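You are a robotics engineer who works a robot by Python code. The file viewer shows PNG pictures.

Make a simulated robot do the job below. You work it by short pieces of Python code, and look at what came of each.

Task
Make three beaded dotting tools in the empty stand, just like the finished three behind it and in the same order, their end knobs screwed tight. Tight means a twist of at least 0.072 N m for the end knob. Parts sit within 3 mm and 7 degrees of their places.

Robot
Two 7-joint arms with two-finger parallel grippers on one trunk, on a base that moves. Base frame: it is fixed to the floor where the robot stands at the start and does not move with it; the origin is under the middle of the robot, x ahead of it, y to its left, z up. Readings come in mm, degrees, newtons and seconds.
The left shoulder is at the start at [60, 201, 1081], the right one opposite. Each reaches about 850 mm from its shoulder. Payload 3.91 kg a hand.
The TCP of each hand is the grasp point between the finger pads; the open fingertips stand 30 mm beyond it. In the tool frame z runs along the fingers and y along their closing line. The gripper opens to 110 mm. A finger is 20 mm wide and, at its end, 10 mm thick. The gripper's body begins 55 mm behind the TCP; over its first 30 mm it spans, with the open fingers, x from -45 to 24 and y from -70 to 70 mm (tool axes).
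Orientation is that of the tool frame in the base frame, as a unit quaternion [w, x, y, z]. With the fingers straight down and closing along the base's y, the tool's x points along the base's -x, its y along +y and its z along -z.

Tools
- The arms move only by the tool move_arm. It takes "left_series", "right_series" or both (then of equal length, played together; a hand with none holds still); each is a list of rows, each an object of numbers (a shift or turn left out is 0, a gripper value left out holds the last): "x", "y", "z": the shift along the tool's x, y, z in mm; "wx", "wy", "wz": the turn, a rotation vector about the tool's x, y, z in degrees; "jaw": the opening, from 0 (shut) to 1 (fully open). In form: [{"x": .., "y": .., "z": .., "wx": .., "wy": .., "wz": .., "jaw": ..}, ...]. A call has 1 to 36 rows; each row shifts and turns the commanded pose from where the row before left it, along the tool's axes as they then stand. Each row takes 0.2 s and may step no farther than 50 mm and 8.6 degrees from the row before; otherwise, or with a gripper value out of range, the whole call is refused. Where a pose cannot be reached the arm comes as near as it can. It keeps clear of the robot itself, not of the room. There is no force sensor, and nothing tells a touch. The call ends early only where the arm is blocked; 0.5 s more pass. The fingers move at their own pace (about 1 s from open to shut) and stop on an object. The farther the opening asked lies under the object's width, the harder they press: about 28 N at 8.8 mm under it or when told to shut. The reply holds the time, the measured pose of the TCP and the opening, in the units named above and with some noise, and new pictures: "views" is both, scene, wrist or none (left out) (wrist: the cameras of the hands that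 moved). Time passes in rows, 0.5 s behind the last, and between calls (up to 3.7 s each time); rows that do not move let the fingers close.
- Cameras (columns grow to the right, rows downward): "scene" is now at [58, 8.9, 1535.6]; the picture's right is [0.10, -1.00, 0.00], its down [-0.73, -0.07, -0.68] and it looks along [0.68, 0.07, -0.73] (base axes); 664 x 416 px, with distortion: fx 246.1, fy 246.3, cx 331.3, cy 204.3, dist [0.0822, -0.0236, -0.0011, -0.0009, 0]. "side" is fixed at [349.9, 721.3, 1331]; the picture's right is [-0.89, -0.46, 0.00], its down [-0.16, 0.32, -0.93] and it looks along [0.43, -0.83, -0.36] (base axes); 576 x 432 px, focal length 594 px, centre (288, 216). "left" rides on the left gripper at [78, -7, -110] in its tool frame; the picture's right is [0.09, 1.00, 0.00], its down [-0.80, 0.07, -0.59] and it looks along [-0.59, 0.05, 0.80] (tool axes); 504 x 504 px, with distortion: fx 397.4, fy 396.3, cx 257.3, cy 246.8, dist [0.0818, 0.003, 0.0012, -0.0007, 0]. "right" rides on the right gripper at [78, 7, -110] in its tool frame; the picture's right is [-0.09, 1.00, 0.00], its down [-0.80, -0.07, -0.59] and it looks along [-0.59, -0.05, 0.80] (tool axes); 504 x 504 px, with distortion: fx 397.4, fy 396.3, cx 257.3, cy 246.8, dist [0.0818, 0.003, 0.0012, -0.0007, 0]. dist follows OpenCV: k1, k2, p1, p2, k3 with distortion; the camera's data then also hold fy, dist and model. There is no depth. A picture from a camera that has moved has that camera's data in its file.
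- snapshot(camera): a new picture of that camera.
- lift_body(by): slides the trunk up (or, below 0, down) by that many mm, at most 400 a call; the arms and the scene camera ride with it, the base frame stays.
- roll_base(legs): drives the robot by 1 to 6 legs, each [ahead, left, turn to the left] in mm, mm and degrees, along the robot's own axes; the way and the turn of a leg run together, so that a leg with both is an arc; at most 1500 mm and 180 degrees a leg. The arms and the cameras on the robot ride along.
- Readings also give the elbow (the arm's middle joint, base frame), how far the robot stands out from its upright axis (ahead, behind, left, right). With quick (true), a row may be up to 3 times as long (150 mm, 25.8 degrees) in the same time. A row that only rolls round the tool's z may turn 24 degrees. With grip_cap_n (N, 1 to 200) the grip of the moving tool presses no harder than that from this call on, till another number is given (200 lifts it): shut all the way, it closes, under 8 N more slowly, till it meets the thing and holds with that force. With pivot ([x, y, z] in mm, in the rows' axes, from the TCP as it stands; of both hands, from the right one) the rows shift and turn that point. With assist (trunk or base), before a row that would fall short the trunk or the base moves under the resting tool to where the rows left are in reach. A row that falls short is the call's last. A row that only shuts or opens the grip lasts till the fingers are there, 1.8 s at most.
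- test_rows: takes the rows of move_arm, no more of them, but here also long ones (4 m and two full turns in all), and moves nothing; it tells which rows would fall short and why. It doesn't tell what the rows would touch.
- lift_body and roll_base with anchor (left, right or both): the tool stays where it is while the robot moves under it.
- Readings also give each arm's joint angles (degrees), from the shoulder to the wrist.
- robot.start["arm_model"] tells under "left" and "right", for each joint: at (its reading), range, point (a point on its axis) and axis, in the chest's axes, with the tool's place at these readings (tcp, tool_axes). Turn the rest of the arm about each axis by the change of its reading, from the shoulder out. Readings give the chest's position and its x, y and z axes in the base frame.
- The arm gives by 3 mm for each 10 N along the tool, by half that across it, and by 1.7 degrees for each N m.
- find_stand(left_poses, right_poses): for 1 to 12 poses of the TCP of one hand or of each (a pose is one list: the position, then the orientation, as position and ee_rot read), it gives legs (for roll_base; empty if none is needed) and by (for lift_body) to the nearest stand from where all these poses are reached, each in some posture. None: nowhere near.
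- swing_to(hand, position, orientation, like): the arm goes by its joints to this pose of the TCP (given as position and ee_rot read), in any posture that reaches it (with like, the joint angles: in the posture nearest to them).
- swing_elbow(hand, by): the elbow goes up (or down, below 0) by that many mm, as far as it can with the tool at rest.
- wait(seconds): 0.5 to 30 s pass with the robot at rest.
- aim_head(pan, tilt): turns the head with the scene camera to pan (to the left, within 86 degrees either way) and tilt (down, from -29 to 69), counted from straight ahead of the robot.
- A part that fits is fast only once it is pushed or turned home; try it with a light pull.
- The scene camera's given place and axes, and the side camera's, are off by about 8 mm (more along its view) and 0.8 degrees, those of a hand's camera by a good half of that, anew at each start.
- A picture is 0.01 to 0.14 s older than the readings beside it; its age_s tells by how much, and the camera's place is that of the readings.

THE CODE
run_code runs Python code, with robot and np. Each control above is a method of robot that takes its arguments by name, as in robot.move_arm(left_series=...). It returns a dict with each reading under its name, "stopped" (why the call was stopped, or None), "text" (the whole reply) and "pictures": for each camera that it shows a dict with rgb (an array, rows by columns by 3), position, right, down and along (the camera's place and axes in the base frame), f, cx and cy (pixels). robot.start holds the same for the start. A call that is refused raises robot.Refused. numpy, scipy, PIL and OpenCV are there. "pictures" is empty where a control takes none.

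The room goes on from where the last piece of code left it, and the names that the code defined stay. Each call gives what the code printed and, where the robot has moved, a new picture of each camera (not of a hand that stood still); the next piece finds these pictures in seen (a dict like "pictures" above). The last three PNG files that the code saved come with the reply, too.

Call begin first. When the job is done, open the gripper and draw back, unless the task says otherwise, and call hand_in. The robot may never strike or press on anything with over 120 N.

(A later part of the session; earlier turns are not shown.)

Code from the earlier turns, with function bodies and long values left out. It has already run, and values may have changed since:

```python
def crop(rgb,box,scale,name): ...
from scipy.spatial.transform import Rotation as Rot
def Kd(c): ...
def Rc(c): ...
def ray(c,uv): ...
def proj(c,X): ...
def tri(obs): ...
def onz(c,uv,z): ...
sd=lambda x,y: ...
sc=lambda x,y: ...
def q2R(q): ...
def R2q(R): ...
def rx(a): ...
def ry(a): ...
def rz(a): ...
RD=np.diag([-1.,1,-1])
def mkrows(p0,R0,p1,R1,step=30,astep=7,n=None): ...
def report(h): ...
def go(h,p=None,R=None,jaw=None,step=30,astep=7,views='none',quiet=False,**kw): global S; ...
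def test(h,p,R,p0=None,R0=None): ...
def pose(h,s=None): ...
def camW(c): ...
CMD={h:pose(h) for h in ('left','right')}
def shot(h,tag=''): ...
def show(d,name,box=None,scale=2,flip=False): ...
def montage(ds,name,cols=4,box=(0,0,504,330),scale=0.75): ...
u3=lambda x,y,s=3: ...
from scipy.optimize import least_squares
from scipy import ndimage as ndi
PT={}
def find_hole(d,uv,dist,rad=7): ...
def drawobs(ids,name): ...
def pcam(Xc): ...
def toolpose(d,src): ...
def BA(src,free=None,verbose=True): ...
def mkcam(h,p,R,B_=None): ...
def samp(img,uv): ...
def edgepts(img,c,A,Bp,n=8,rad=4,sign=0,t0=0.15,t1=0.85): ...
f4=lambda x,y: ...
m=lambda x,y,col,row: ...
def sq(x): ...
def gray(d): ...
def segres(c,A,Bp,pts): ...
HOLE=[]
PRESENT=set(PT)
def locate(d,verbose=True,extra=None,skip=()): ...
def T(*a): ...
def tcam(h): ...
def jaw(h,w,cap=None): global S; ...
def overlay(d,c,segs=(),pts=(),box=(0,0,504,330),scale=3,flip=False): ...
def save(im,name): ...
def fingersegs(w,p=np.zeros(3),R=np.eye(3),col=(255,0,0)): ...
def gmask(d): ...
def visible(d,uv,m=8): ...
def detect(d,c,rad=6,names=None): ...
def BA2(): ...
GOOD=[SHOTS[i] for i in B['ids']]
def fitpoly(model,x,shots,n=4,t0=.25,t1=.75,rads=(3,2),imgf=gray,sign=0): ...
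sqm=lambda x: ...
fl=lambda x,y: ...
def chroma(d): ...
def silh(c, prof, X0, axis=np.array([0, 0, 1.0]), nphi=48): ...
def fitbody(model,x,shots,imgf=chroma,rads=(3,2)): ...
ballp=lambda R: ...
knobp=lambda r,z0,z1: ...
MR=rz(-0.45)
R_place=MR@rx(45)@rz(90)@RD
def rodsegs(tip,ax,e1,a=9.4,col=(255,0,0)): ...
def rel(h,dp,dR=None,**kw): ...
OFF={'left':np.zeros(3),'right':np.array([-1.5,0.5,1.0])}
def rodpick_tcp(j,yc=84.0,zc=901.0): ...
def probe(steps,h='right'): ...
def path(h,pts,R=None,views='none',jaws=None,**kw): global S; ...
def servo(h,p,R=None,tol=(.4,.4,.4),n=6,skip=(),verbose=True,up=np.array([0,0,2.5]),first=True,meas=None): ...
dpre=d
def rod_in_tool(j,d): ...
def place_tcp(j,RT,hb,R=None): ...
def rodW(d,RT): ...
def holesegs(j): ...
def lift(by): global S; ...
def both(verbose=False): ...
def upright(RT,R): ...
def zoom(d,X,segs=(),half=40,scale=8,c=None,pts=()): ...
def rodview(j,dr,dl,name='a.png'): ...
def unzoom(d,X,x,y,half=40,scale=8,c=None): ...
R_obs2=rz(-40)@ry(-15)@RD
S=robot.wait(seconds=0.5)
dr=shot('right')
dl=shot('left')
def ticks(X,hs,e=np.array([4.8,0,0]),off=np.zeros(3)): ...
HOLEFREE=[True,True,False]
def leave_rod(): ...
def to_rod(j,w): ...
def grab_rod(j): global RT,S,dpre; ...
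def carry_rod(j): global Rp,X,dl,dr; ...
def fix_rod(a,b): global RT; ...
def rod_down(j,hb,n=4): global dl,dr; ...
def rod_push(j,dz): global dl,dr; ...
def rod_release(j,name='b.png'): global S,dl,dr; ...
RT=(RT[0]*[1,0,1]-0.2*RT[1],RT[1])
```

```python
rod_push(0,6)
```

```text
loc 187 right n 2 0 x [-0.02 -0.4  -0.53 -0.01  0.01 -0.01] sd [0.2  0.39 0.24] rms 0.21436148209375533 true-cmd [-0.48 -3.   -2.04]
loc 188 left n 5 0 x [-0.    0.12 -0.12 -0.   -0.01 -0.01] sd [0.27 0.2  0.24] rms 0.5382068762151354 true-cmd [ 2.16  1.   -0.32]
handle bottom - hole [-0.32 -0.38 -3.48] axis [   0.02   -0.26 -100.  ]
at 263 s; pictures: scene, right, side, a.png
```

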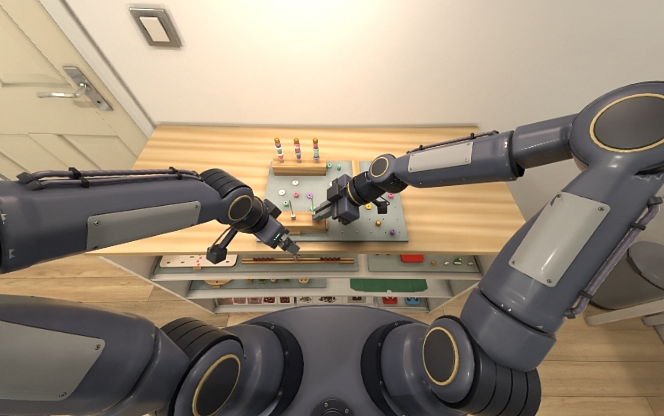

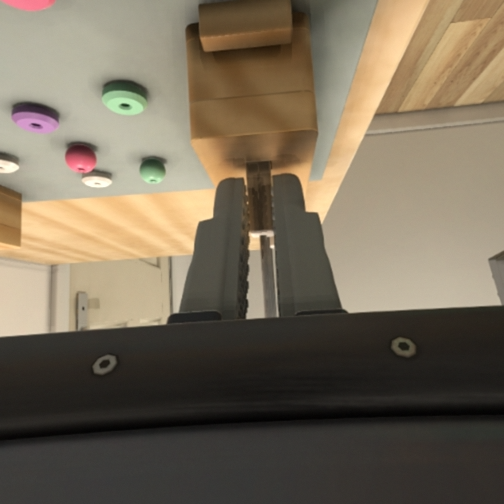

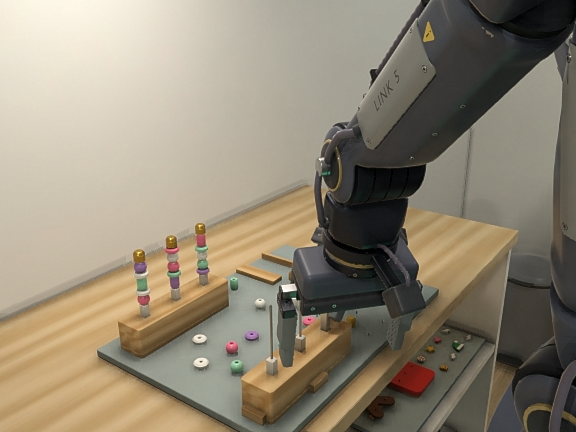

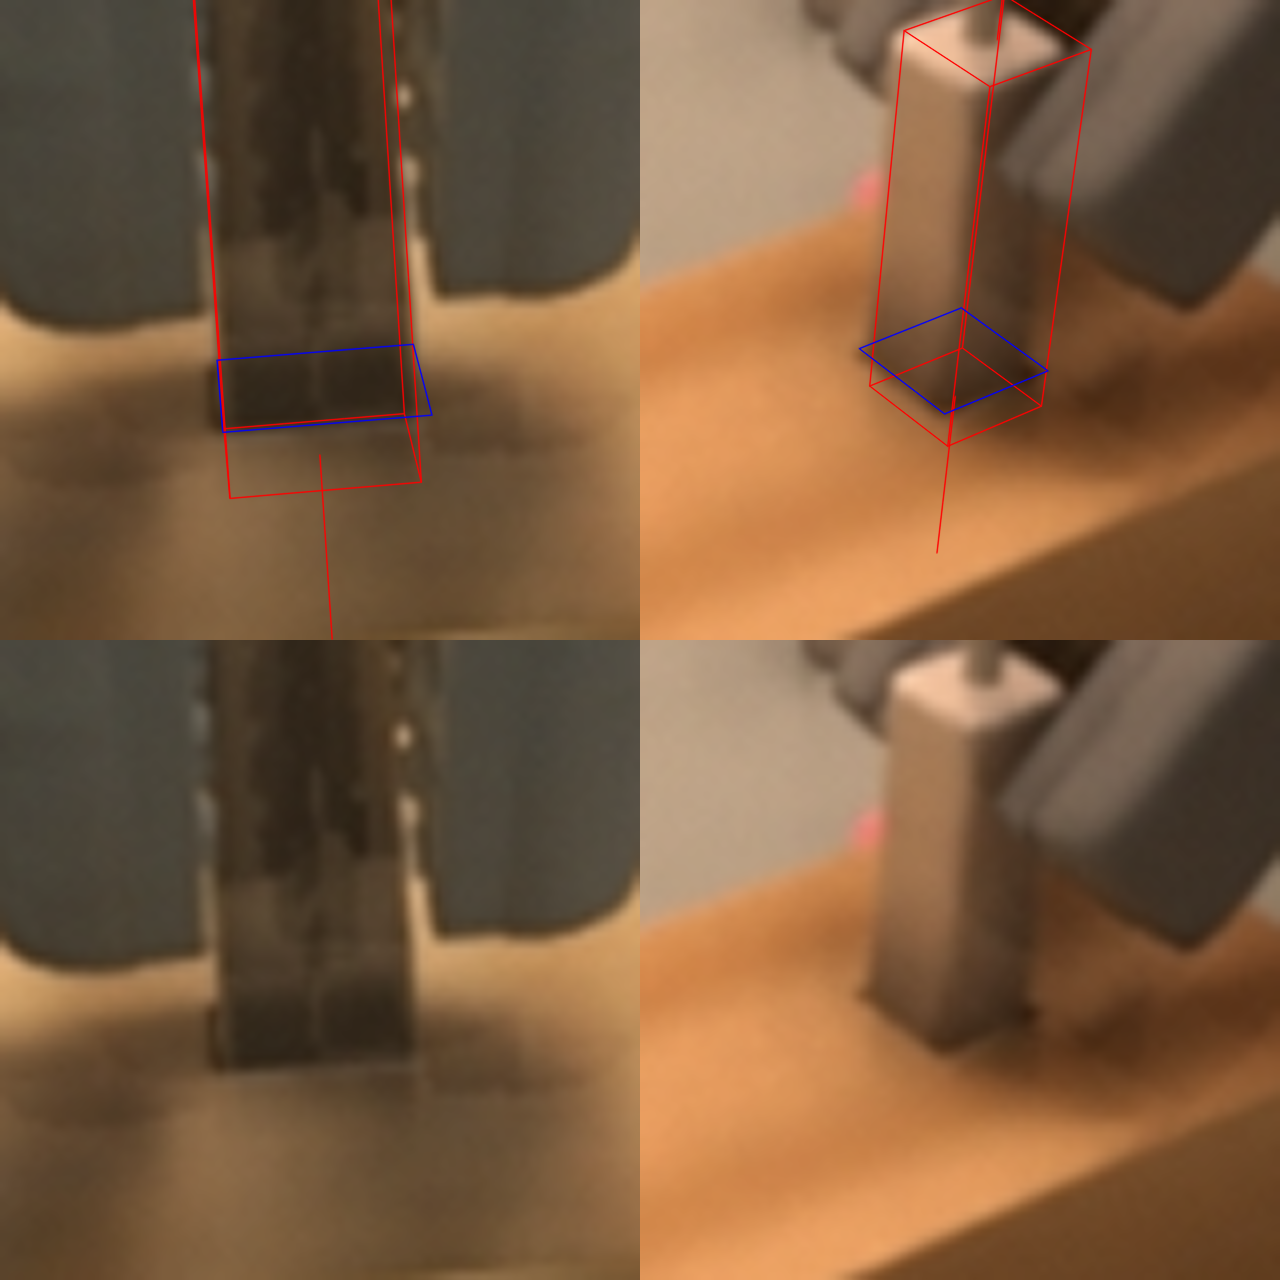

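```python
rod_push(0,5); rod_release(0,'c.png')
leave_rod()
go('left',[500,400,1060],R_obs2,quiet=True)
R_obs=rz(-80)@ry(-25)@RD
go('left',[570,470,1090],R_obs,quiet=True)
R0=MR@RD
go('right',[590,110,1080],R_place,quiet=True)
go('right',[590,150,1080],R0)
OFF['right']=np.array([-1.,0,1.])
V=[]
for p in ([590,218,1062],[590,274,1062],[590,329,1062]):
    go('right',p,R0,quiet=True); d=shot('right'); locate(d); V.append(d)
TIP=[HOLE[j][:3]+[0,0,85.3] for j in range(3)]
save(overlay(V[1],V[1]['c'],pts=TIP),'a.png')
```

```text
loc 189 right n 2 0 x [ 0.07 -1.43 -1.08 -0.01  0.   -0.02] sd [0.25 0.53 0.29] rms 0.29066712365412256 true-cmd [-0.62 -2.75 -1.97]
loc 190 left n 4 0 x [-0.25  0.24  0.08 -0.01 -0.01 -0.02] sd [0.41 0.24 0.33] rms 0.5559807485716759 true-cmd [ 1.91  1.11 -0.12]
handle bottom - hole [-0.49 -0.1  -8.39] axis [  -0.08   -0.2  -100.  ]
14.2
loc 191 right n 2 0 x [ 0.09 -1.49 -1.07 -0.01  0.01 -0.02] sd [0.25 0.53 0.29] rms 0.271116394573585 true-cmd [-0.63 -2.71 -1.61]
loc 192 left n 5 0 x [-0.9   0.57  0.45  0.04 -0.02 -0.07] sd [0.36 0.24 0.3 ] rms 2.007958396118408 true-cmd [1.27 1.44 0.25]
right p [ 590.69  148.84 1078.3 ] err [ 0.69 -1.16 -1.7 ] rot [-0.11 -0.12  0.16] w 20.2 q [-27.9, 28.0, 8.7, 95.0, -21.6, 70.7, 46.0] stopped: None
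loc 193 right n 9 0 x [-0.16  1.07  0.18  0.02  0.   -0.04] sd [0.17 0.2  0.16] rms 0.48777633341051735 true-cmd [-0.2  -1.44 -1.27]
loc 194 right n 6 0 x [ 0.38  0.2   0.81  0.01 -0.04 -0.07] sd [0.24 0.2  0.32] rms 0.5185320629700935 true-cmd [-0.2  -1.03 -1.64]
loc 195 right n 6 0 x [ 0.22  1.62  0.9   0.02 -0.03  0.02] sd [0.23 0.23 0.31] rms 0.5835068927365191 true-cmd [ 0.39 -2.53 -1.52]
at 278 s; pictures: scene, right, left, side, c.png, a.png
```

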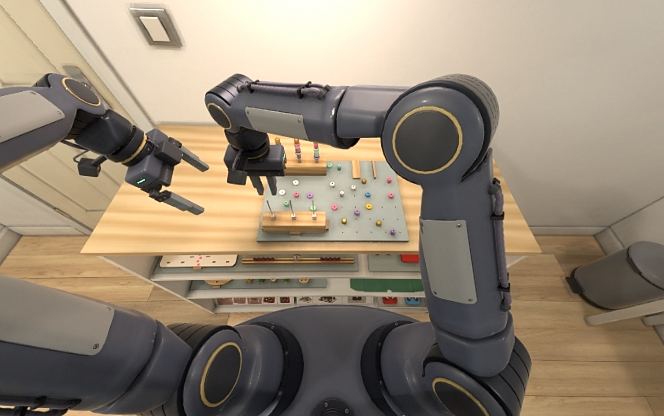

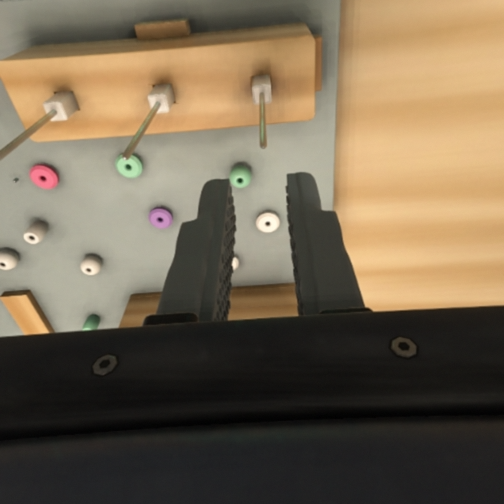

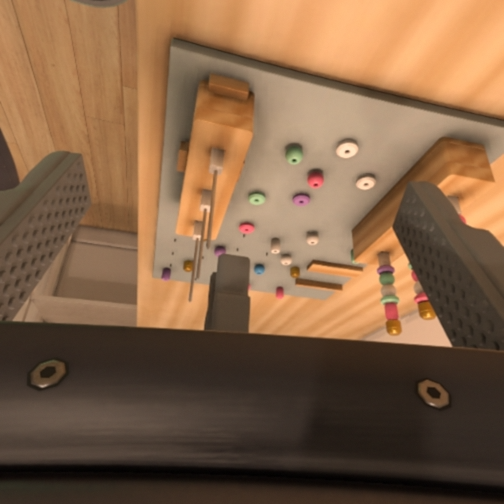

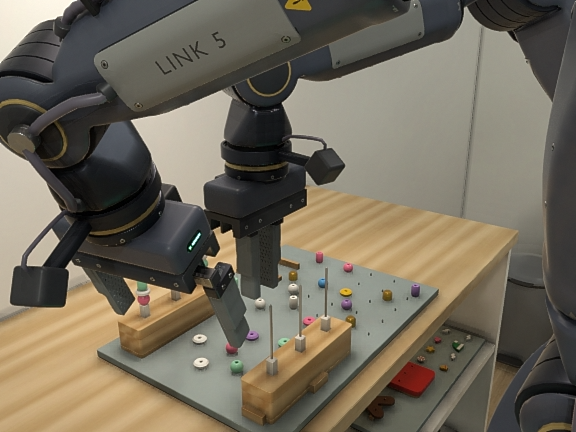

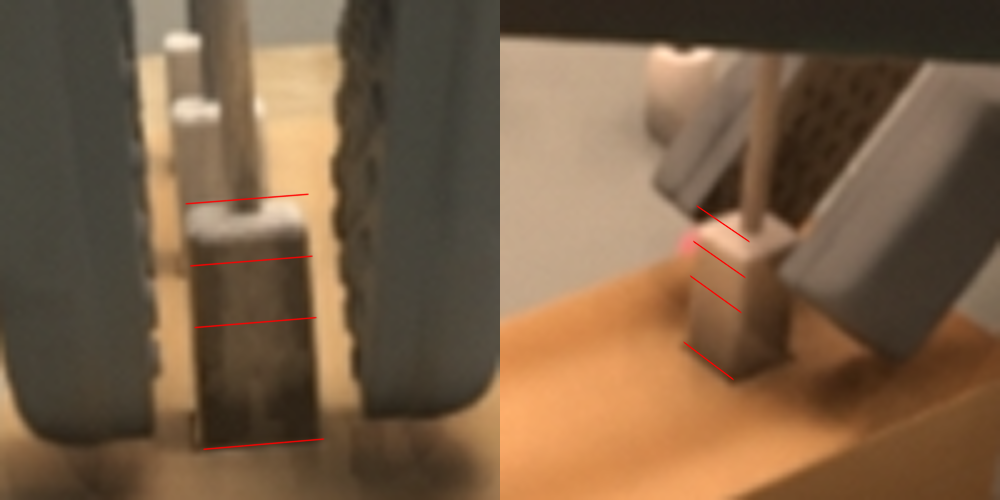

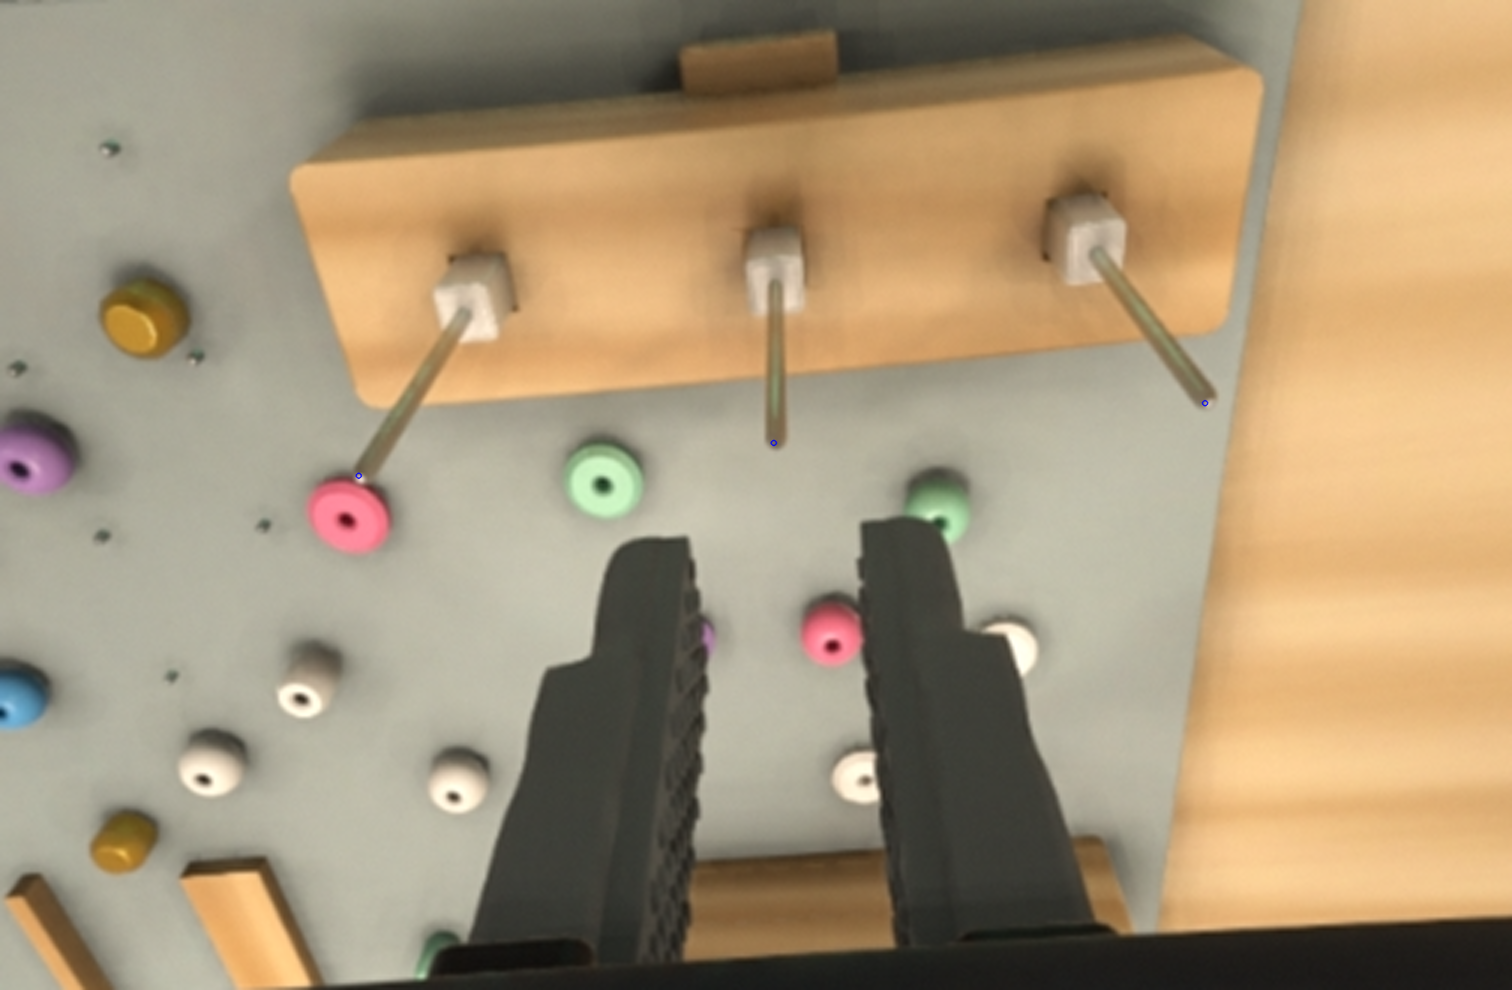

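```python
def rb(d):
    a=d['rgb'].astype(np.float32); return 200*(a[...,0]-a[...,2])/(a.sum(2)+30)
c=V[1]['c']
for uv in [(292,180),(370,408),(1222,330),(1262,80)]: print(onz(c,u3(*uv),933.6))
for uv in [(1302,0),(1160,925)]: print(onz(c,u3(*uv),892.2))
for i in (0,23): 
    pass
# line models: horizontal lines; params: offset at both ends
LINES={}
def fitline(name,A,Bp,cond,shots,chan=rb,freez=True):
    A=np.array(A,float);Bp=np.array(Bp,float); u=(Bp-A)/np.linalg.norm(Bp-A); nv=np.cross(u,[0,0,1.])
    L=np.linalg.norm(Bp-A); n=max(3,int(L/12)); x=np.zeros(3)
    mk=lambda x:(A+nv*x[0]+[0,0,x[2]],Bp+nv*x[1]+[0,0,x[2]])
    for rad in (6,3,2):
        data=[]
        for d in shots:
            if not cond(d['c']['position']): continue
            a,b=mk(x); pts=linepts(d,d['c'],a,b,n,rad,chan)
            if len(pts)>1: data.append((d['c'],pts))
        f=lambda x:np.r_[np.concatenate([segres(c,*mk(x),pts) for c,pts in data]),x[2]*0.3]
        s=least_squares(f,x,loss='cauchy',f_scale=.3); x=s.x
    LINES[name]=(*mk(x),cond,chan,n); print(name,*mk(x),len(data),len(s.fun),np.median(np.abs(s.fun)))
def linepts(d,c,a,b,n,rad,chan):
    key='ch_'+chan.__name__
    if key not in d: d[key]=chan(d)
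    out=[]; L=np.linalg.norm(b-a)
    for t in np.linspace(0,1,n):
        X=a+t*(b-a)
        if (X-c['position'])@c['along']<60 or not visible(d,proj(c,X),9): continue
        pts=edgepts(d[key],c,a,b,n=2,rad=rad,t0=t-1/L,t1=t+1/L)
        if len(pts)==2 and min(p[3] for p in pts)>0.35: out.append((t,(pts[0][1]+pts[1][1])/2,pts[0][2],pts[0][3]))
    return out
SH=[d for d in GOOD if d['i']<45]+V
fitline('st_far',[592,198,933.6],[593,349,933.6],lambda p:p[0]<585,SH)
fitline('st_r',[561,191,933.6],[587,191,933.6],lambda p:p[1]>200,SH)
fitline('st_l',[562,357,933.6],[588,357,933.6],lambda p:p[1]<348,SH)
fitline('mat_l',[540,367,892.2],[760,365,892.2],lambda p:p[1]<355,SH)
fitline('mat_r',[540,-38.4,892.2],[815,-41,892.2],lambda p:p[1]>-25,SH)
fitline('mat_b',[828.5,-30,892.2],[830,170,892.2],lambda p:p[0]<815,SH)
fitline('mat_f',[528.6,-30,892.2],[531,355,892.2],lambda p:p[0]>535,SH)
save(overlay(V[2],V[2]['c'],[(l[0],l[1]) for l in LINES.values() if l[2](V[2]['c']['position']) and l[0][1]>100],pts=TIP),'a.png')
```

```text
[554.01 189.85 933.6 ]
[595.46 190.53 933.6 ]
[596.11 358.39 933.6 ]
[554.71 358.78 933.6 ]
[549.85 377.95 892.2 ]
[803.41 377.76 892.2 ]
st_far [596.27 197.97 933.2 ] [596.92 348.97 933.2 ] 17 168 0.12167119573646953
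st_r [561.   188.28 933.69] [587.   188.21 933.69] 11 31 0.4345147255438817
st_l [562.   359.51 932.89] [588.   359.19 932.89] 7 20 0.26503591207599464
mat_l [540.01 368.1  900.17] [759.97 361.28 900.17] 5 17 0.21458062334106878
mat_r [539.97 -41.74 890.26] [814.98 -42.97 890.26] 22 229 0.10131116302740935
mat_b [827.29 -29.99 890.41] [828.64 170.01 890.41] 21 163 0.11967968039756745
mat_f [527.48 -29.99 890.44] [529.42 355.01 890.44] 12 101 0.13533282785845535
at 278 s; pictures: a.png
```

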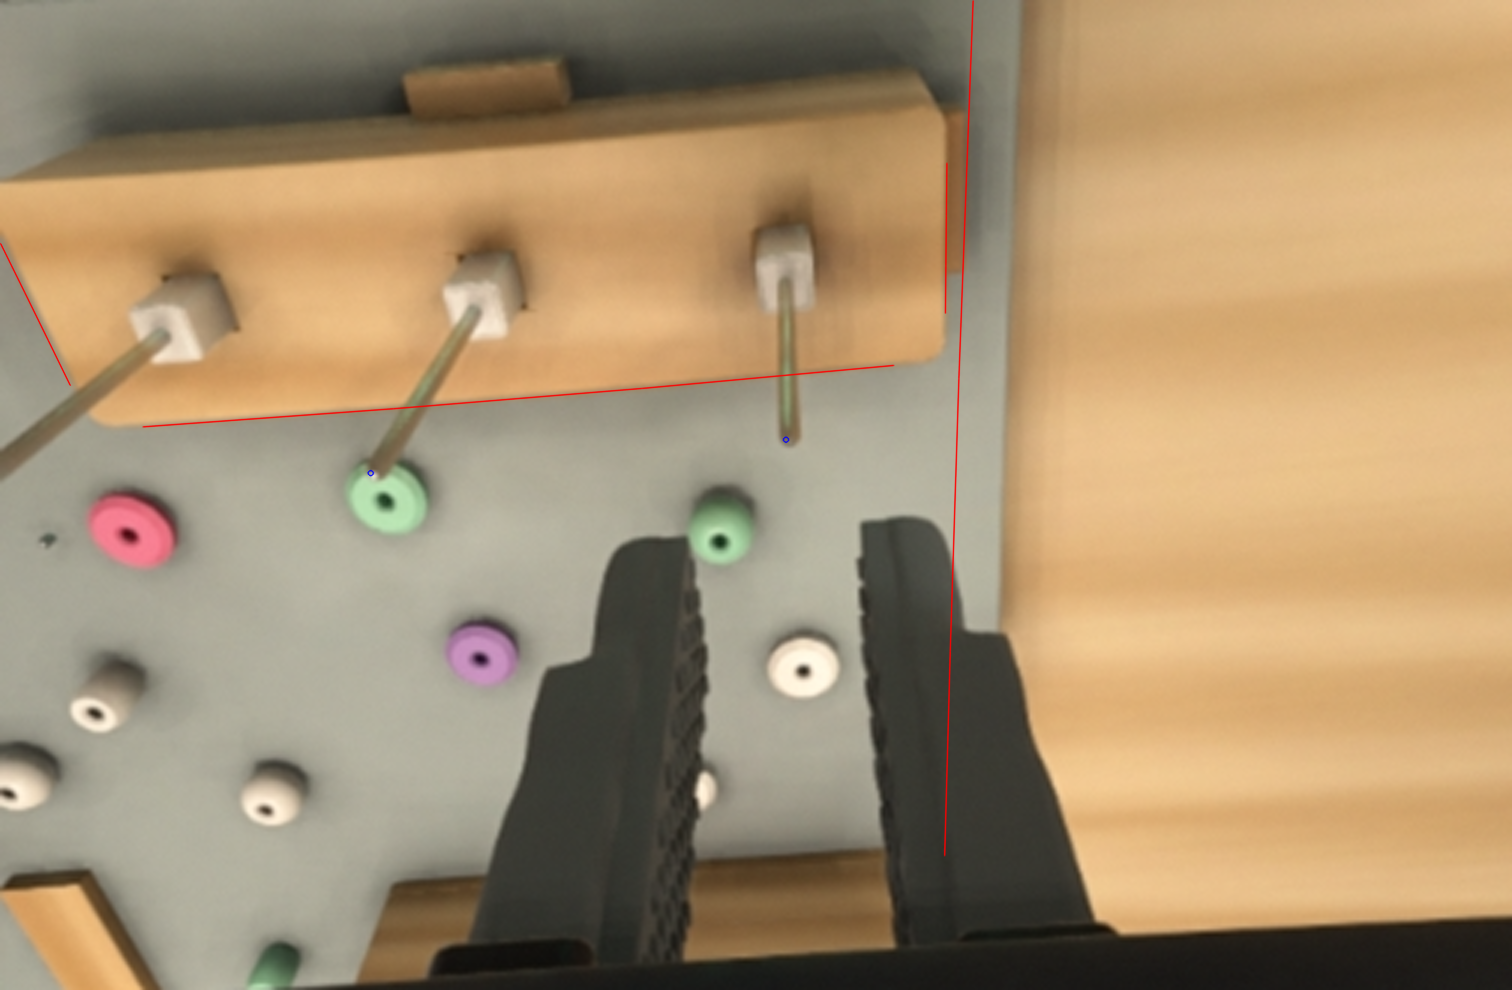

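```python
fitline('mat_l',[540,378.5,890.4],[760,377.5,890.4],lambda p:p[1]<365,SH)
fitline('st_r',[560,189,933.3],[589,188.8,933.3],lambda p:p[1]>262,SH)
fitline('st_l',[561,359,933.3],[590,359,933.3],lambda p:p[1]<287,SH)
def locate(d,verbose=True,skip=(),beads=True,lines=True):
    h=d['h']; p0,R0=toolpose(d,'cam'); pr=(0.65*p0+0.35*d['p'])
    def mk(x): return pr+x[:3],Rot.from_rotvec(np.radians(x[3:])).as_matrix()@R0
    x=np.zeros(6); names=[n for n in PRESENT if n not in skip]
    for it in range(2):
        c=mkcam(h,*mk(x))
        ob=detect(d,c,rad=6 if it==0 else 3,names=names) if names and beads else []
        ed=[]
        if lines:
            for n,(a,b,cond,chan,k) in LINES.items():
                if cond(c['position']) and n not in skip:
                    pts=linepts(d,c,a,b,k,4 if it==0 else 2,chan)
                    if pts: ed.append((a,b,pts))
        def f(x):
            c=mkcam(h,*mk(x)); r=[]
            if ob: r.append((proj(c,[PT[o[1]] for o in ob])-[o[2] for o in ob]).ravel()/0.2)
            for A,Bp,pts in ed: r.append(np.array(segres(c,A,Bp,pts))/(0.2*np.sqrt(max(2,len(pts)/1.5))))
            r=np.concatenate(r) if r else np.zeros(0)
            k=2.5 if it else 6
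            return np.r_[x[:3]/0.55,x[3:]/0.06,np.sign(r)*k*np.sqrt(np.log1p((r/k)**2))]
        s=least_squares(f,x); x=s.x
    d['true']=mk(x); d['c']=mkcam(h,*d['true']); d['sd']=sd=np.sqrt(np.diag(np.linalg.inv(s.jac.T@s.jac)))
    if verbose: print('loc',d['i'],h,'n',len(ob),[len(e[2]) for e in ed],'x',x,'sd',sd[:3],'rms %.2f'%(np.sqrt(np.mean(s.fun[6:]**2)) if len(s.fun)>6 else 0),'true-cmd',d['true'][0]-d['cmd'][0])
    return d['true']
for d in V:
    locate(d,lines=False);locate(d,beads=False);locate(d)
go('right',[610,274,1075],R0,quiet=True)
go('left',[520,420,1075],rz(-50)@ry(-20)@RD,quiet=True); dl=shot('left'); locate(dl); V.append(dl)
save(np.vstack([np.hstack([zoom(d,TIP[j],half=15,scale=12,pts=[TIP[j]]) for d in V]) for j in range(3)]),'a.png')
```

```text
mat_l [540.   378.99 890.2 ] [760.   377.55 890.2 ] 16 179 0.13189103298627708
st_r [560.   188.44 933.94] [589.   188.31 933.94] 5 14 0.2953260918214575
st_l [561.   359.46 932.95] [590.   359.13 932.95] 4 11 0.10425433035473065
loc 193 right n 9 [] x [-0.16  1.02  0.18  0.03 -0.   -0.04] sd [0.17 0.18 0.16] rms 0.49 true-cmd [-0.21 -1.48 -1.26]
loc 193 right n 0 [11, 10, 1] x [-0.01  0.74  0.13  0.05  0.   -0.  ] sd [0.15 0.31 0.26] rms 0.30 true-cmd [-0.06 -1.77 -1.31]
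loc 193 right n 9 [11, 10, 1] x [-0.06  1.06  0.14  0.02  0.02 -0.05] sd [0.13 0.15 0.13] rms 0.41 true-cmd [-0.1  -1.45 -1.3 ]
loc 194 right n 6 [] x [ 0.38  0.18  0.77  0.   -0.04 -0.06] sd [0.22 0.19 0.29] rms 0.54 true-cmd [-0.19 -1.04 -1.69]
loc 194 right n 0 [11, 3, 3, 16] x [ 0.51 -0.1   0.97  0.03 -0.01 -0.03] sd [0.17 0.17 0.16] rms 0.42 true-cmd [-0.06 -1.33 -1.48]
loc 194 right n 6 [11, 3, 3, 16] x [ 0.53 -0.1   0.86  0.06 -0.   -0.04] sd [0.14 0.15 0.13] rms 0.55 true-cmd [-0.04 -1.33 -1.59]
loc 195 right n 6 [] x [ 0.25  1.48  0.81  0.04 -0.03  0.03] sd [0.23 0.21 0.28] rms 0.62 true-cmd [ 0.42 -2.67 -1.62]
loc 195 right n 0 [12, 2, 10] x [ 0.12  1.43  1.29  0.04 -0.    0.01] sd [0.18 0.2  0.21] rms 0.51 true-cmd [ 0.28 -2.71 -1.14]
loc 195 right n 6 [12, 2, 10] x [0.22 1.45 1.16 0.06 0.01 0.05] sd [0.16 0.18 0.18] rms 0.55 true-cmd [ 0.39 -2.7  -1.27]
loc 196 left n 10 [12, 2, 14, 14] x [-0.19 -0.36  0.18 -0.04 -0.02  0.02] sd [0.25 0.22 0.29] rms 1.09 true-cmd [1.25 0.68 1.14]
at 281 s; pictures: scene, right, left, side, a.png
```

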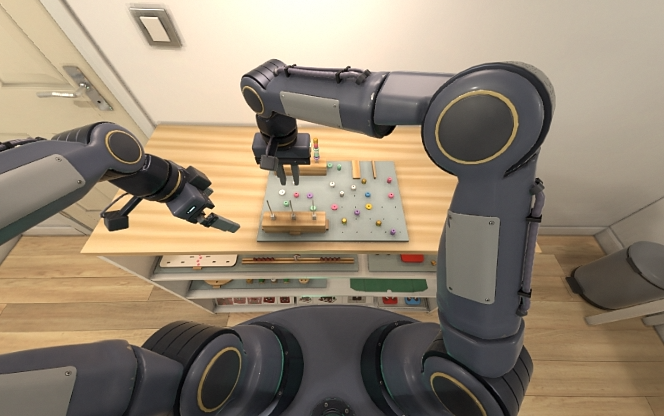

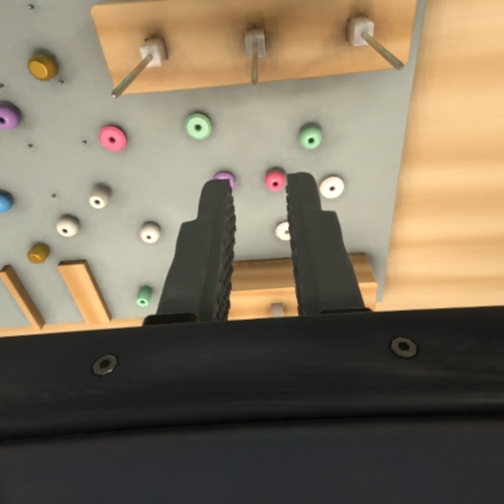

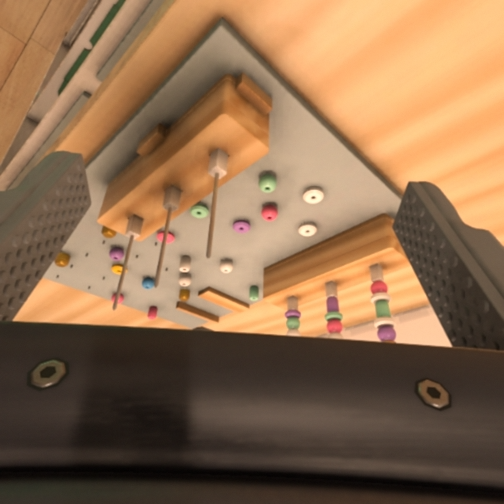

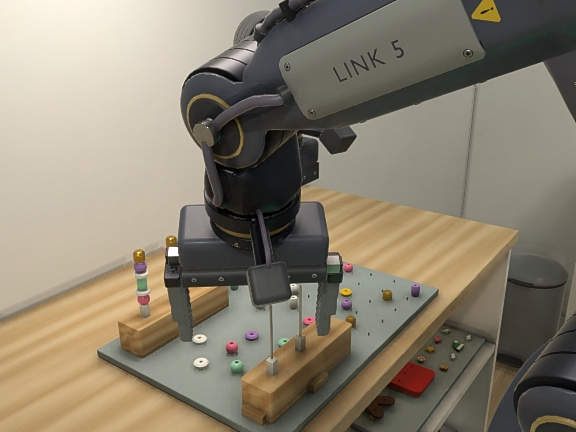

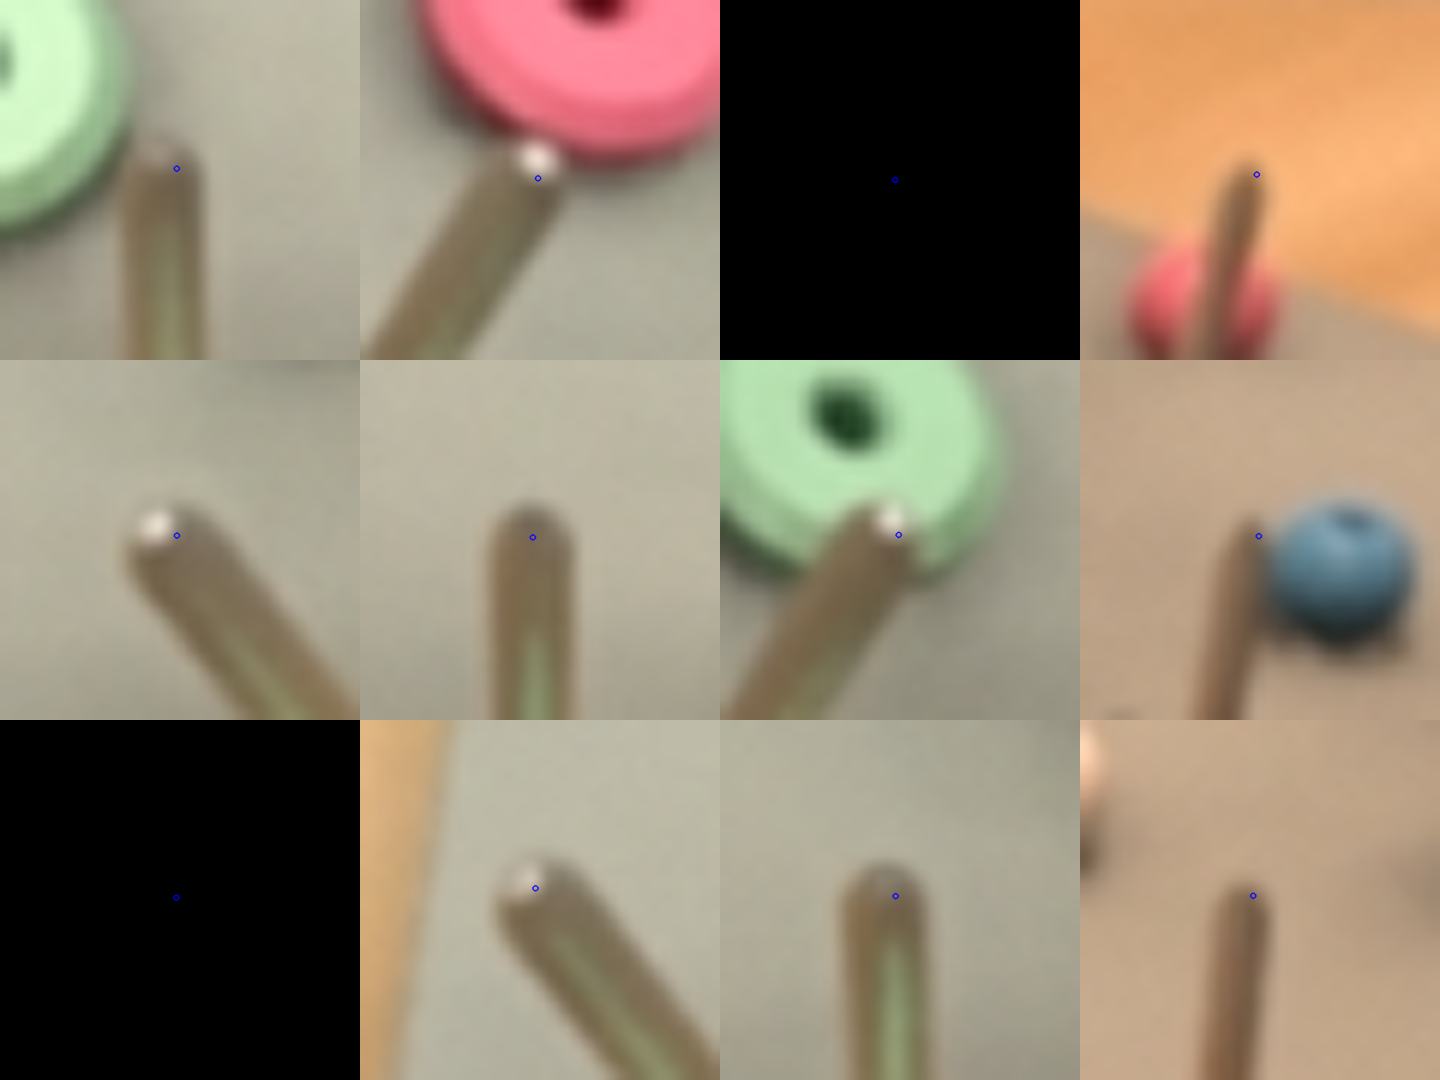

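```python
def shank_obs(d,X,hs=(-3,-5,-7,-9,-11),rad=4):
    c=d['c']; a=d['rgb'].astype(np.float32); out=[]
    uv=proj(c,[X+[0,0,h] for h in hs]); dv=proj(c,[X,X-[0,0,10]]); dv=dv[1]-dv[0]; dv/=np.linalg.norm(dv); nv=np.array([-dv[1],dv[0]])
    for h,u in zip(hs,uv):
        if not visible(d,u,12): continue
        r=1.45*397/((X+[0,0,h]-c['position'])@c['along'])
        s=np.arange(-r-rad-1,r+rad+1.01,.25)
        pr=np.mean([samp(a[...,2],u+np.outer(s,nv)+k*dv) for k in (-1,0,1)],0)
        g=ndi.gaussian_filter1d(pr,2.5,order=1)
        os_=np.arange(-rad,rad+.01,.1); best=None
        sc=np.array([[min(-np.interp(o-r*k,s,g),np.interp(o+r*k,s,g))+0.5*(-np.interp(o-r*k,s,g)+np.interp(o+r*k,s,g)) for o in os_] for k in (0.9,1,1.1,1.2)])
        kk,j=np.unravel_index(sc.argmax(),sc.shape)
        if sc[kk,j]>2.0 and 0<j<len(os_)-1: out.append((h,u+nv*os_[j],nv))
    return out
def fit_tip(j,shots,verbose=True,hs=(-3,-5,-7,-9,-11),sd0=1.5):
    X=TIP[j].copy(); data=[(d['c'],shank_obs(d,X,hs)) for d in shots]
    base=HOLE[j][:3]
    def f(x):
        T=X+[x[0],x[1],0]; u=(T-base)/(T-base)[2]
        return np.r_[[(proj(c,T+u*h)[0]-uv)@nv/0.3 for c,o in data for h,uv,nv in o],x/sd0]
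    s=least_squares(f,np.zeros(2),loss='cauchy',f_scale=2)
    if verbose: print('tip',j,[len(o) for c,o in data],'shift',s.x,'off hole',X[:2]+s.x-base[:2],'med %.2f'%np.median(np.abs(s.fun)))
    return X+[*s.x,0]
for j in range(3):
    fit_tip(j,V[:3]); TIP[j]=fit_tip(j,V)
ZMAT=891.8
KIND=lambda n:n.split('_')[1].rstrip('AB')
DIA={'ball':15,'disc':18,'cyl':11.5}; HGT={'ball':13.6,'disc':6.5,'cyl':17.6}; ZTIP={'ball':893.6,'disc':892.7,'cyl':896.5}
def pick_tcp(n,R): return np.r_[PT[n][:2],ZTIP[KIND(n)]]-30*R[:,2]
go('left',[540,470,1090],rz(-70)@ry(-20)@RD,quiet=True)
n='pink_ballA'; OFF['right']=np.array([-.5,0,1.3])
p=pick_tcp(n,R0)
go('right',[650,100,1075],R0,quiet=True)
go('right',p+[0,0,60],R0,jaw=21/110,quiet=True)
d=servo('right',p+[0,0,20],R0,tol=1.2)
save(overlay(d,d['c'],pts=[PT[n]]),'a.png')
```

```text
tip 0 [5, 5, 0] shift [-0.18  0.52] off hole [-0.18  0.52] med 0.20
tip 0 [5, 5, 0, 5] shift [-0.12  0.5 ] off hole [-0.12  0.5 ] med 0.44
tip 1 [5, 5, 5] shift [-0.16  0.28] off hole [-0.16  0.28] med 1.51
tip 1 [5, 5, 5, 5] shift [-0.02  0.37] off hole [-0.02  0.37] med 0.85
tip 2 [0, 5, 5] shift [0.23 0.38] off hole [0.23 0.38] med 0.12
tip 2 [0, 5, 5, 5] shift [0.2  0.36] off hole [0.2  0.36] med 0.15
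 servo 197 err [0.53 2.42 0.93] rot [ 0.01 -0.15  0.1 ] sd [0.09 0.07 0.12]
 servo 198 err [ 0.07 -0.63 -1.11] rot [ 0.06 -0.1   0.07] sd [0.09 0.07 0.12]
at 288 s; pictures: scene, right, left, side, a.png
```

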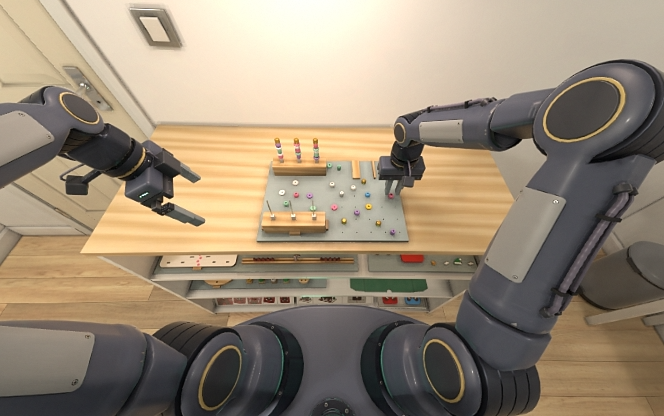

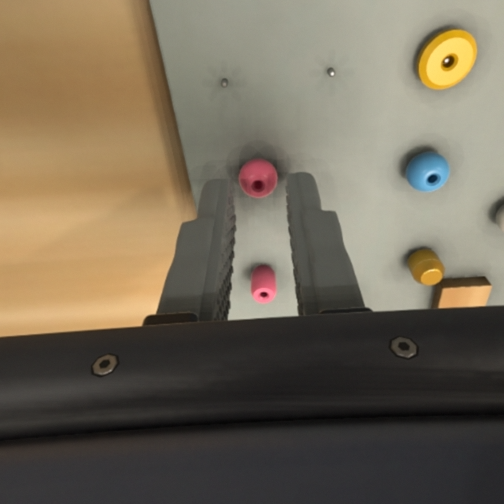

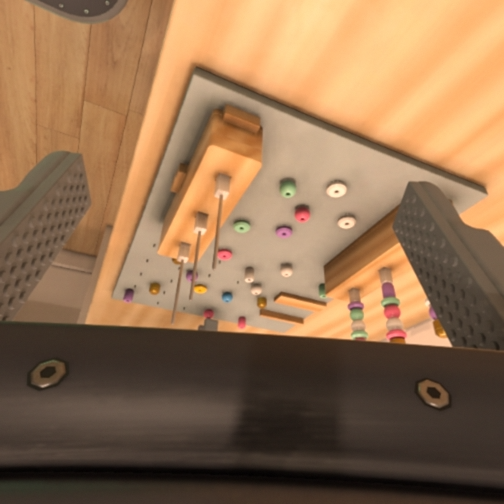

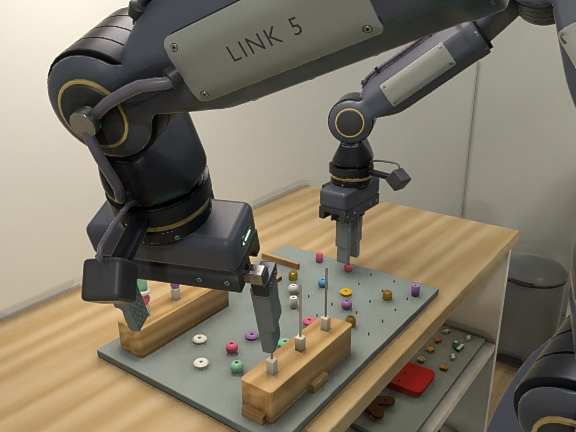

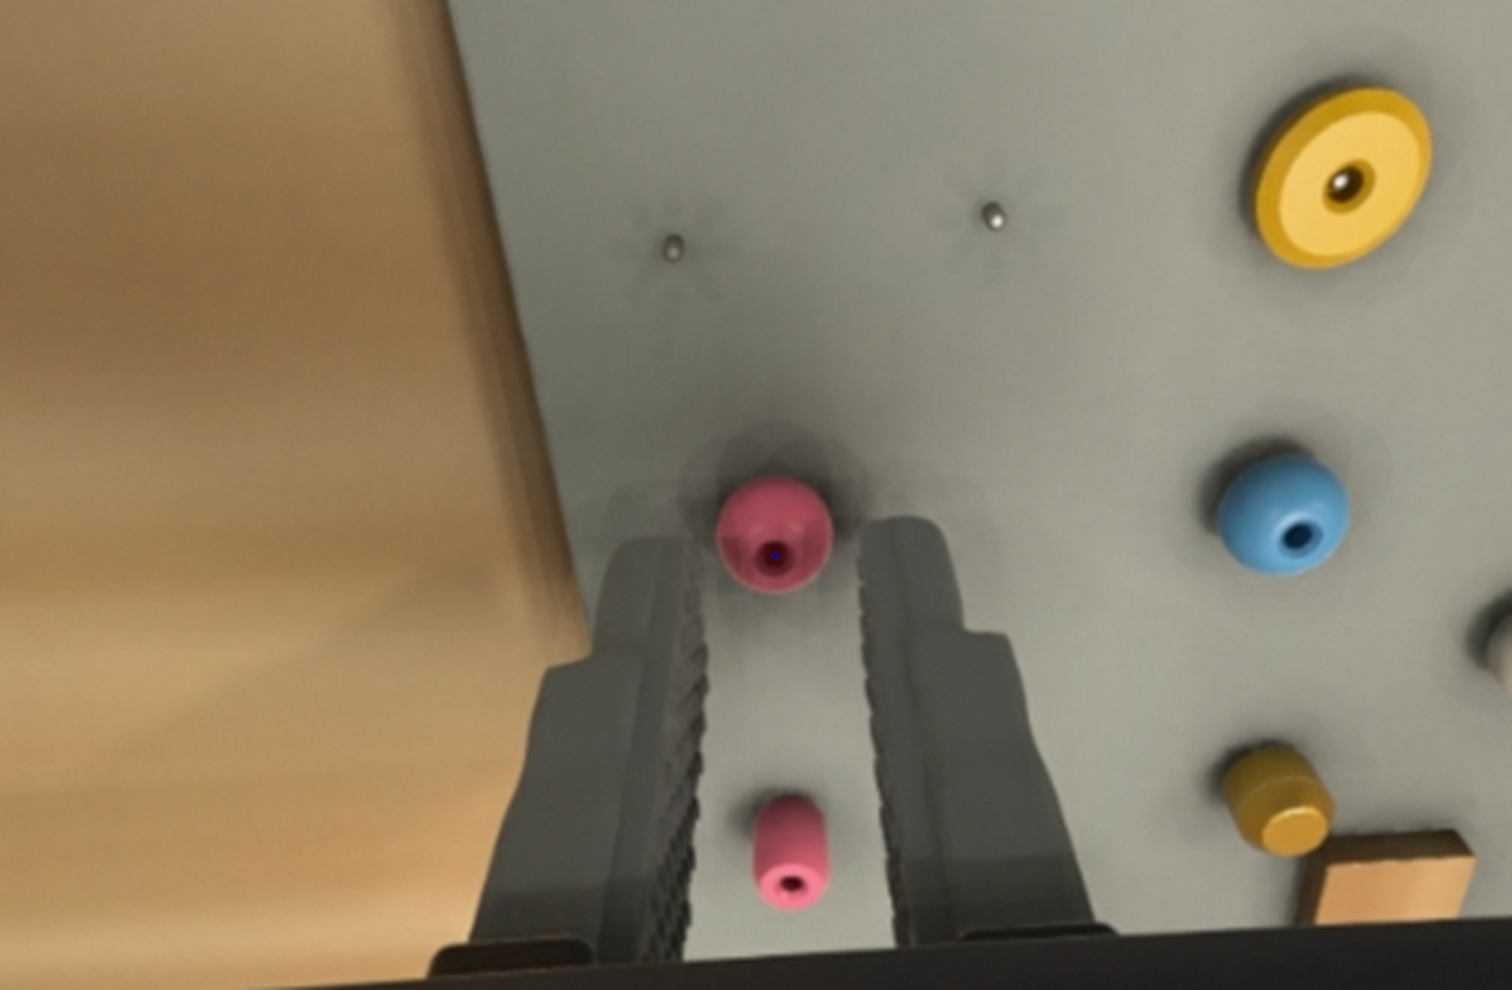

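```python
def bead_px(d,Bt):
    c=tcam('right'); uv=proj(c,Bt)[0]
    return find_hole(d,uv,(Bt-c['position'])@c['along'],rad=8)
def grab(n,R,cap=7):
    global S,BT,dpre
    p=pick_tcp(n,R); t=p+OFF['right']
    path('right',[t+[0,0,k] for k in (12,6,3,1.0,1.0)])
    # tolerance in tool axes
    yax=np.abs(R[:,1]); tol=np.where(yax>.7,0.3,0.8); tol[2]=0.4 if KIND(n)=='disc' else 0.7
    d=servo('right',p,tol=tol,first=False,up=np.array([0,0,1.5]),n=10,verbose=False); dpre=d
    pt,Rt=d['true']; print(n,'pick err',p-pt,'sd',d['sd'][:3],'shot',d['i'])
    BT=Rt.T@(PT[n]-pt)
    jaw('right',0,cap=cap); S=robot.wait(seconds=0.7); d0=shot('right'); w0=S['right_width']
    q=CMD['right'][0]
    path('right',[q+[0,0,k] for k in (1.5,3,5,8,14,25)]); d1=shot('right'); PRESENT.discard(n)
    c=tcam('right')
    print('width',w0,S['right_width'],'BT',BT,'px pred',proj(c,BT*[1,0,1])[0],'closed',bead_px(d0,BT),'lifted',bead_px(d1,BT))
    BT=BT*[1,0,1]
    return [zoom(x,BT,half=35,scale=6,c=c,pts=[BT]) for x in (d,d0,d1)]
save(np.hstack(grab(n,R0)),'a.png')
```

```text
pink_ballA pick err [0.36 0.21 0.4 ] sd [0.08 0.05 0.1 ] shot 204
width 15.7 15.7 BT [-0.3   0.23 18.64] px pred [259.94 212.52] closed [261.02 213.62] lifted [260.7  215.42]
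at 297 s; pictures: scene, right, side, a.png
```

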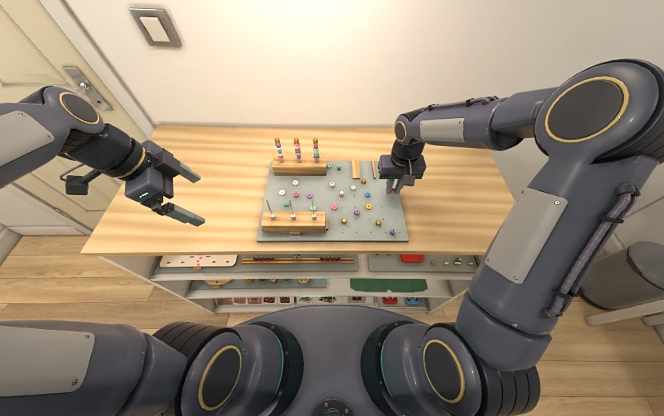

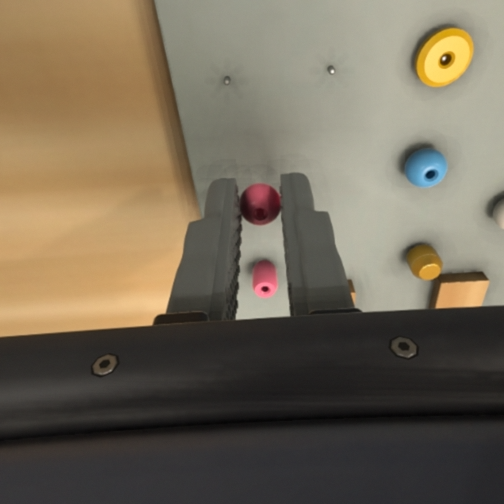

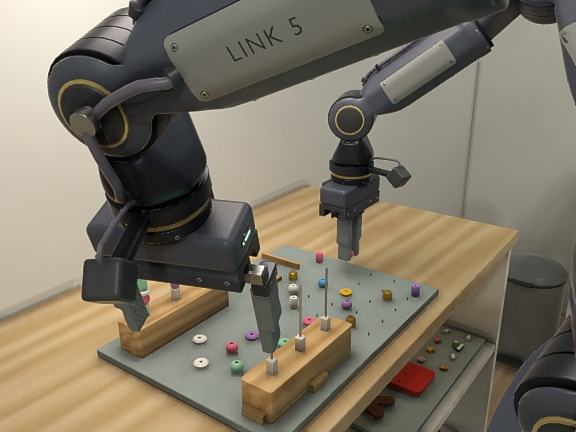

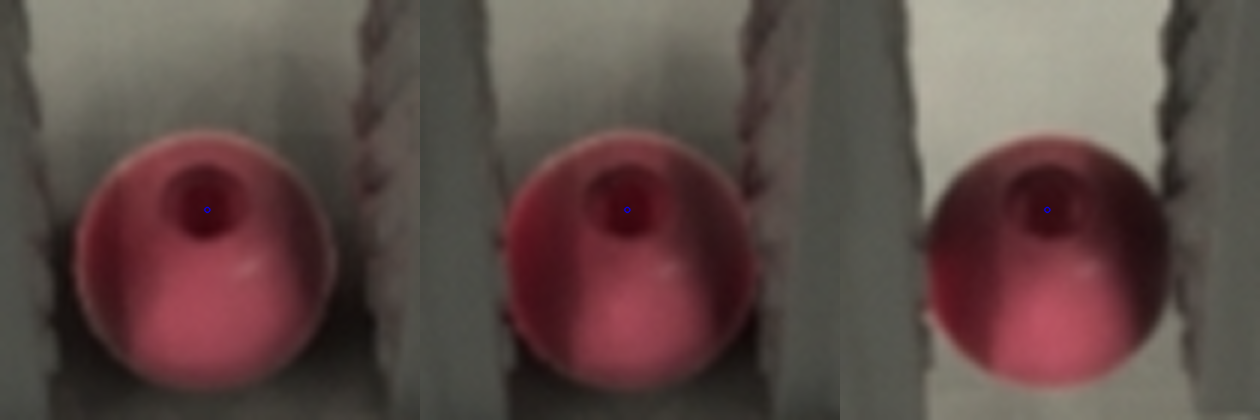

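```python
ZMAT=891.3
DIA={'ball':16,'disc':18.5,'cyl':11.5}; HGT={'ball':15,'disc':7,'cyl':18.3}
ZT=1019.3
OFF_ST={j:np.array([0.,1.5,1.3]) for j in range(3)}
def bead_bottom_tool(n,R): return BT+R.T@np.array([0,0,ZMAT-PT[n][2]])
def over(j,n,R,clear): return np.r_[TIP[j][:2],ZT+clear]-R@bead_bottom_tool(n,R)
def to_stand(j,n,R,via=None):
    global dl
    p=CMD['right'][0]
    go('right',[p[0],p[1],1068],None,quiet=True,step=35)
    if via is not None: go('right',via,R,quiet=True)
    t=over(j,n,R,12)+[16,0,0]
    go('right',t+OFF_ST[j],R,quiet=True)
    d=shot('right'); locate(d,verbose=False); dl=shot('left'); locate(dl,verbose=False)
    TIP[j]=fit_tip(j,[d,dl],sd0=0.8)
    OFF['right']=CMD['right'][0]-d['true'][0]
    t=over(j,n,R,2.0); path('right',[t+OFF['right']+[0,0,k] for k in (10,5,2,0,0)])
    d2=servo('right',t,tol=(.35,.35,.8),first=False,up=np.array([0,0,1.5]),n=10,verbose=False)
    print('over rod err',t-d2['true'][0],'sd',d2['sd'][:3],'shot',d2['i'])
    OFF_ST[j]=OFF['right'].copy()
    return d,d2
def tview(d,j,scale=6): 
    X=np.r_[TIP[j][:2],ZT]
    return zoom(d,X,half=35,scale=scale,pts=[X])
d,d2=to_stand(2,n,R0); dl2=shot('left'); locate(dl2,verbose=False)
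save(np.hstack([tview(d,2),tview(d2,2),tview(dl2,2)]),'a.png')
```

```text
tip 2 [5, 5] shift [-0.46  0.17] off hole [-0.26  0.53] med 0.23
over rod err [-0.32  0.03  0.64] sd [0.17 0.17 0.19] shot 211
at 305 s; pictures: scene, right, side, a.png
```

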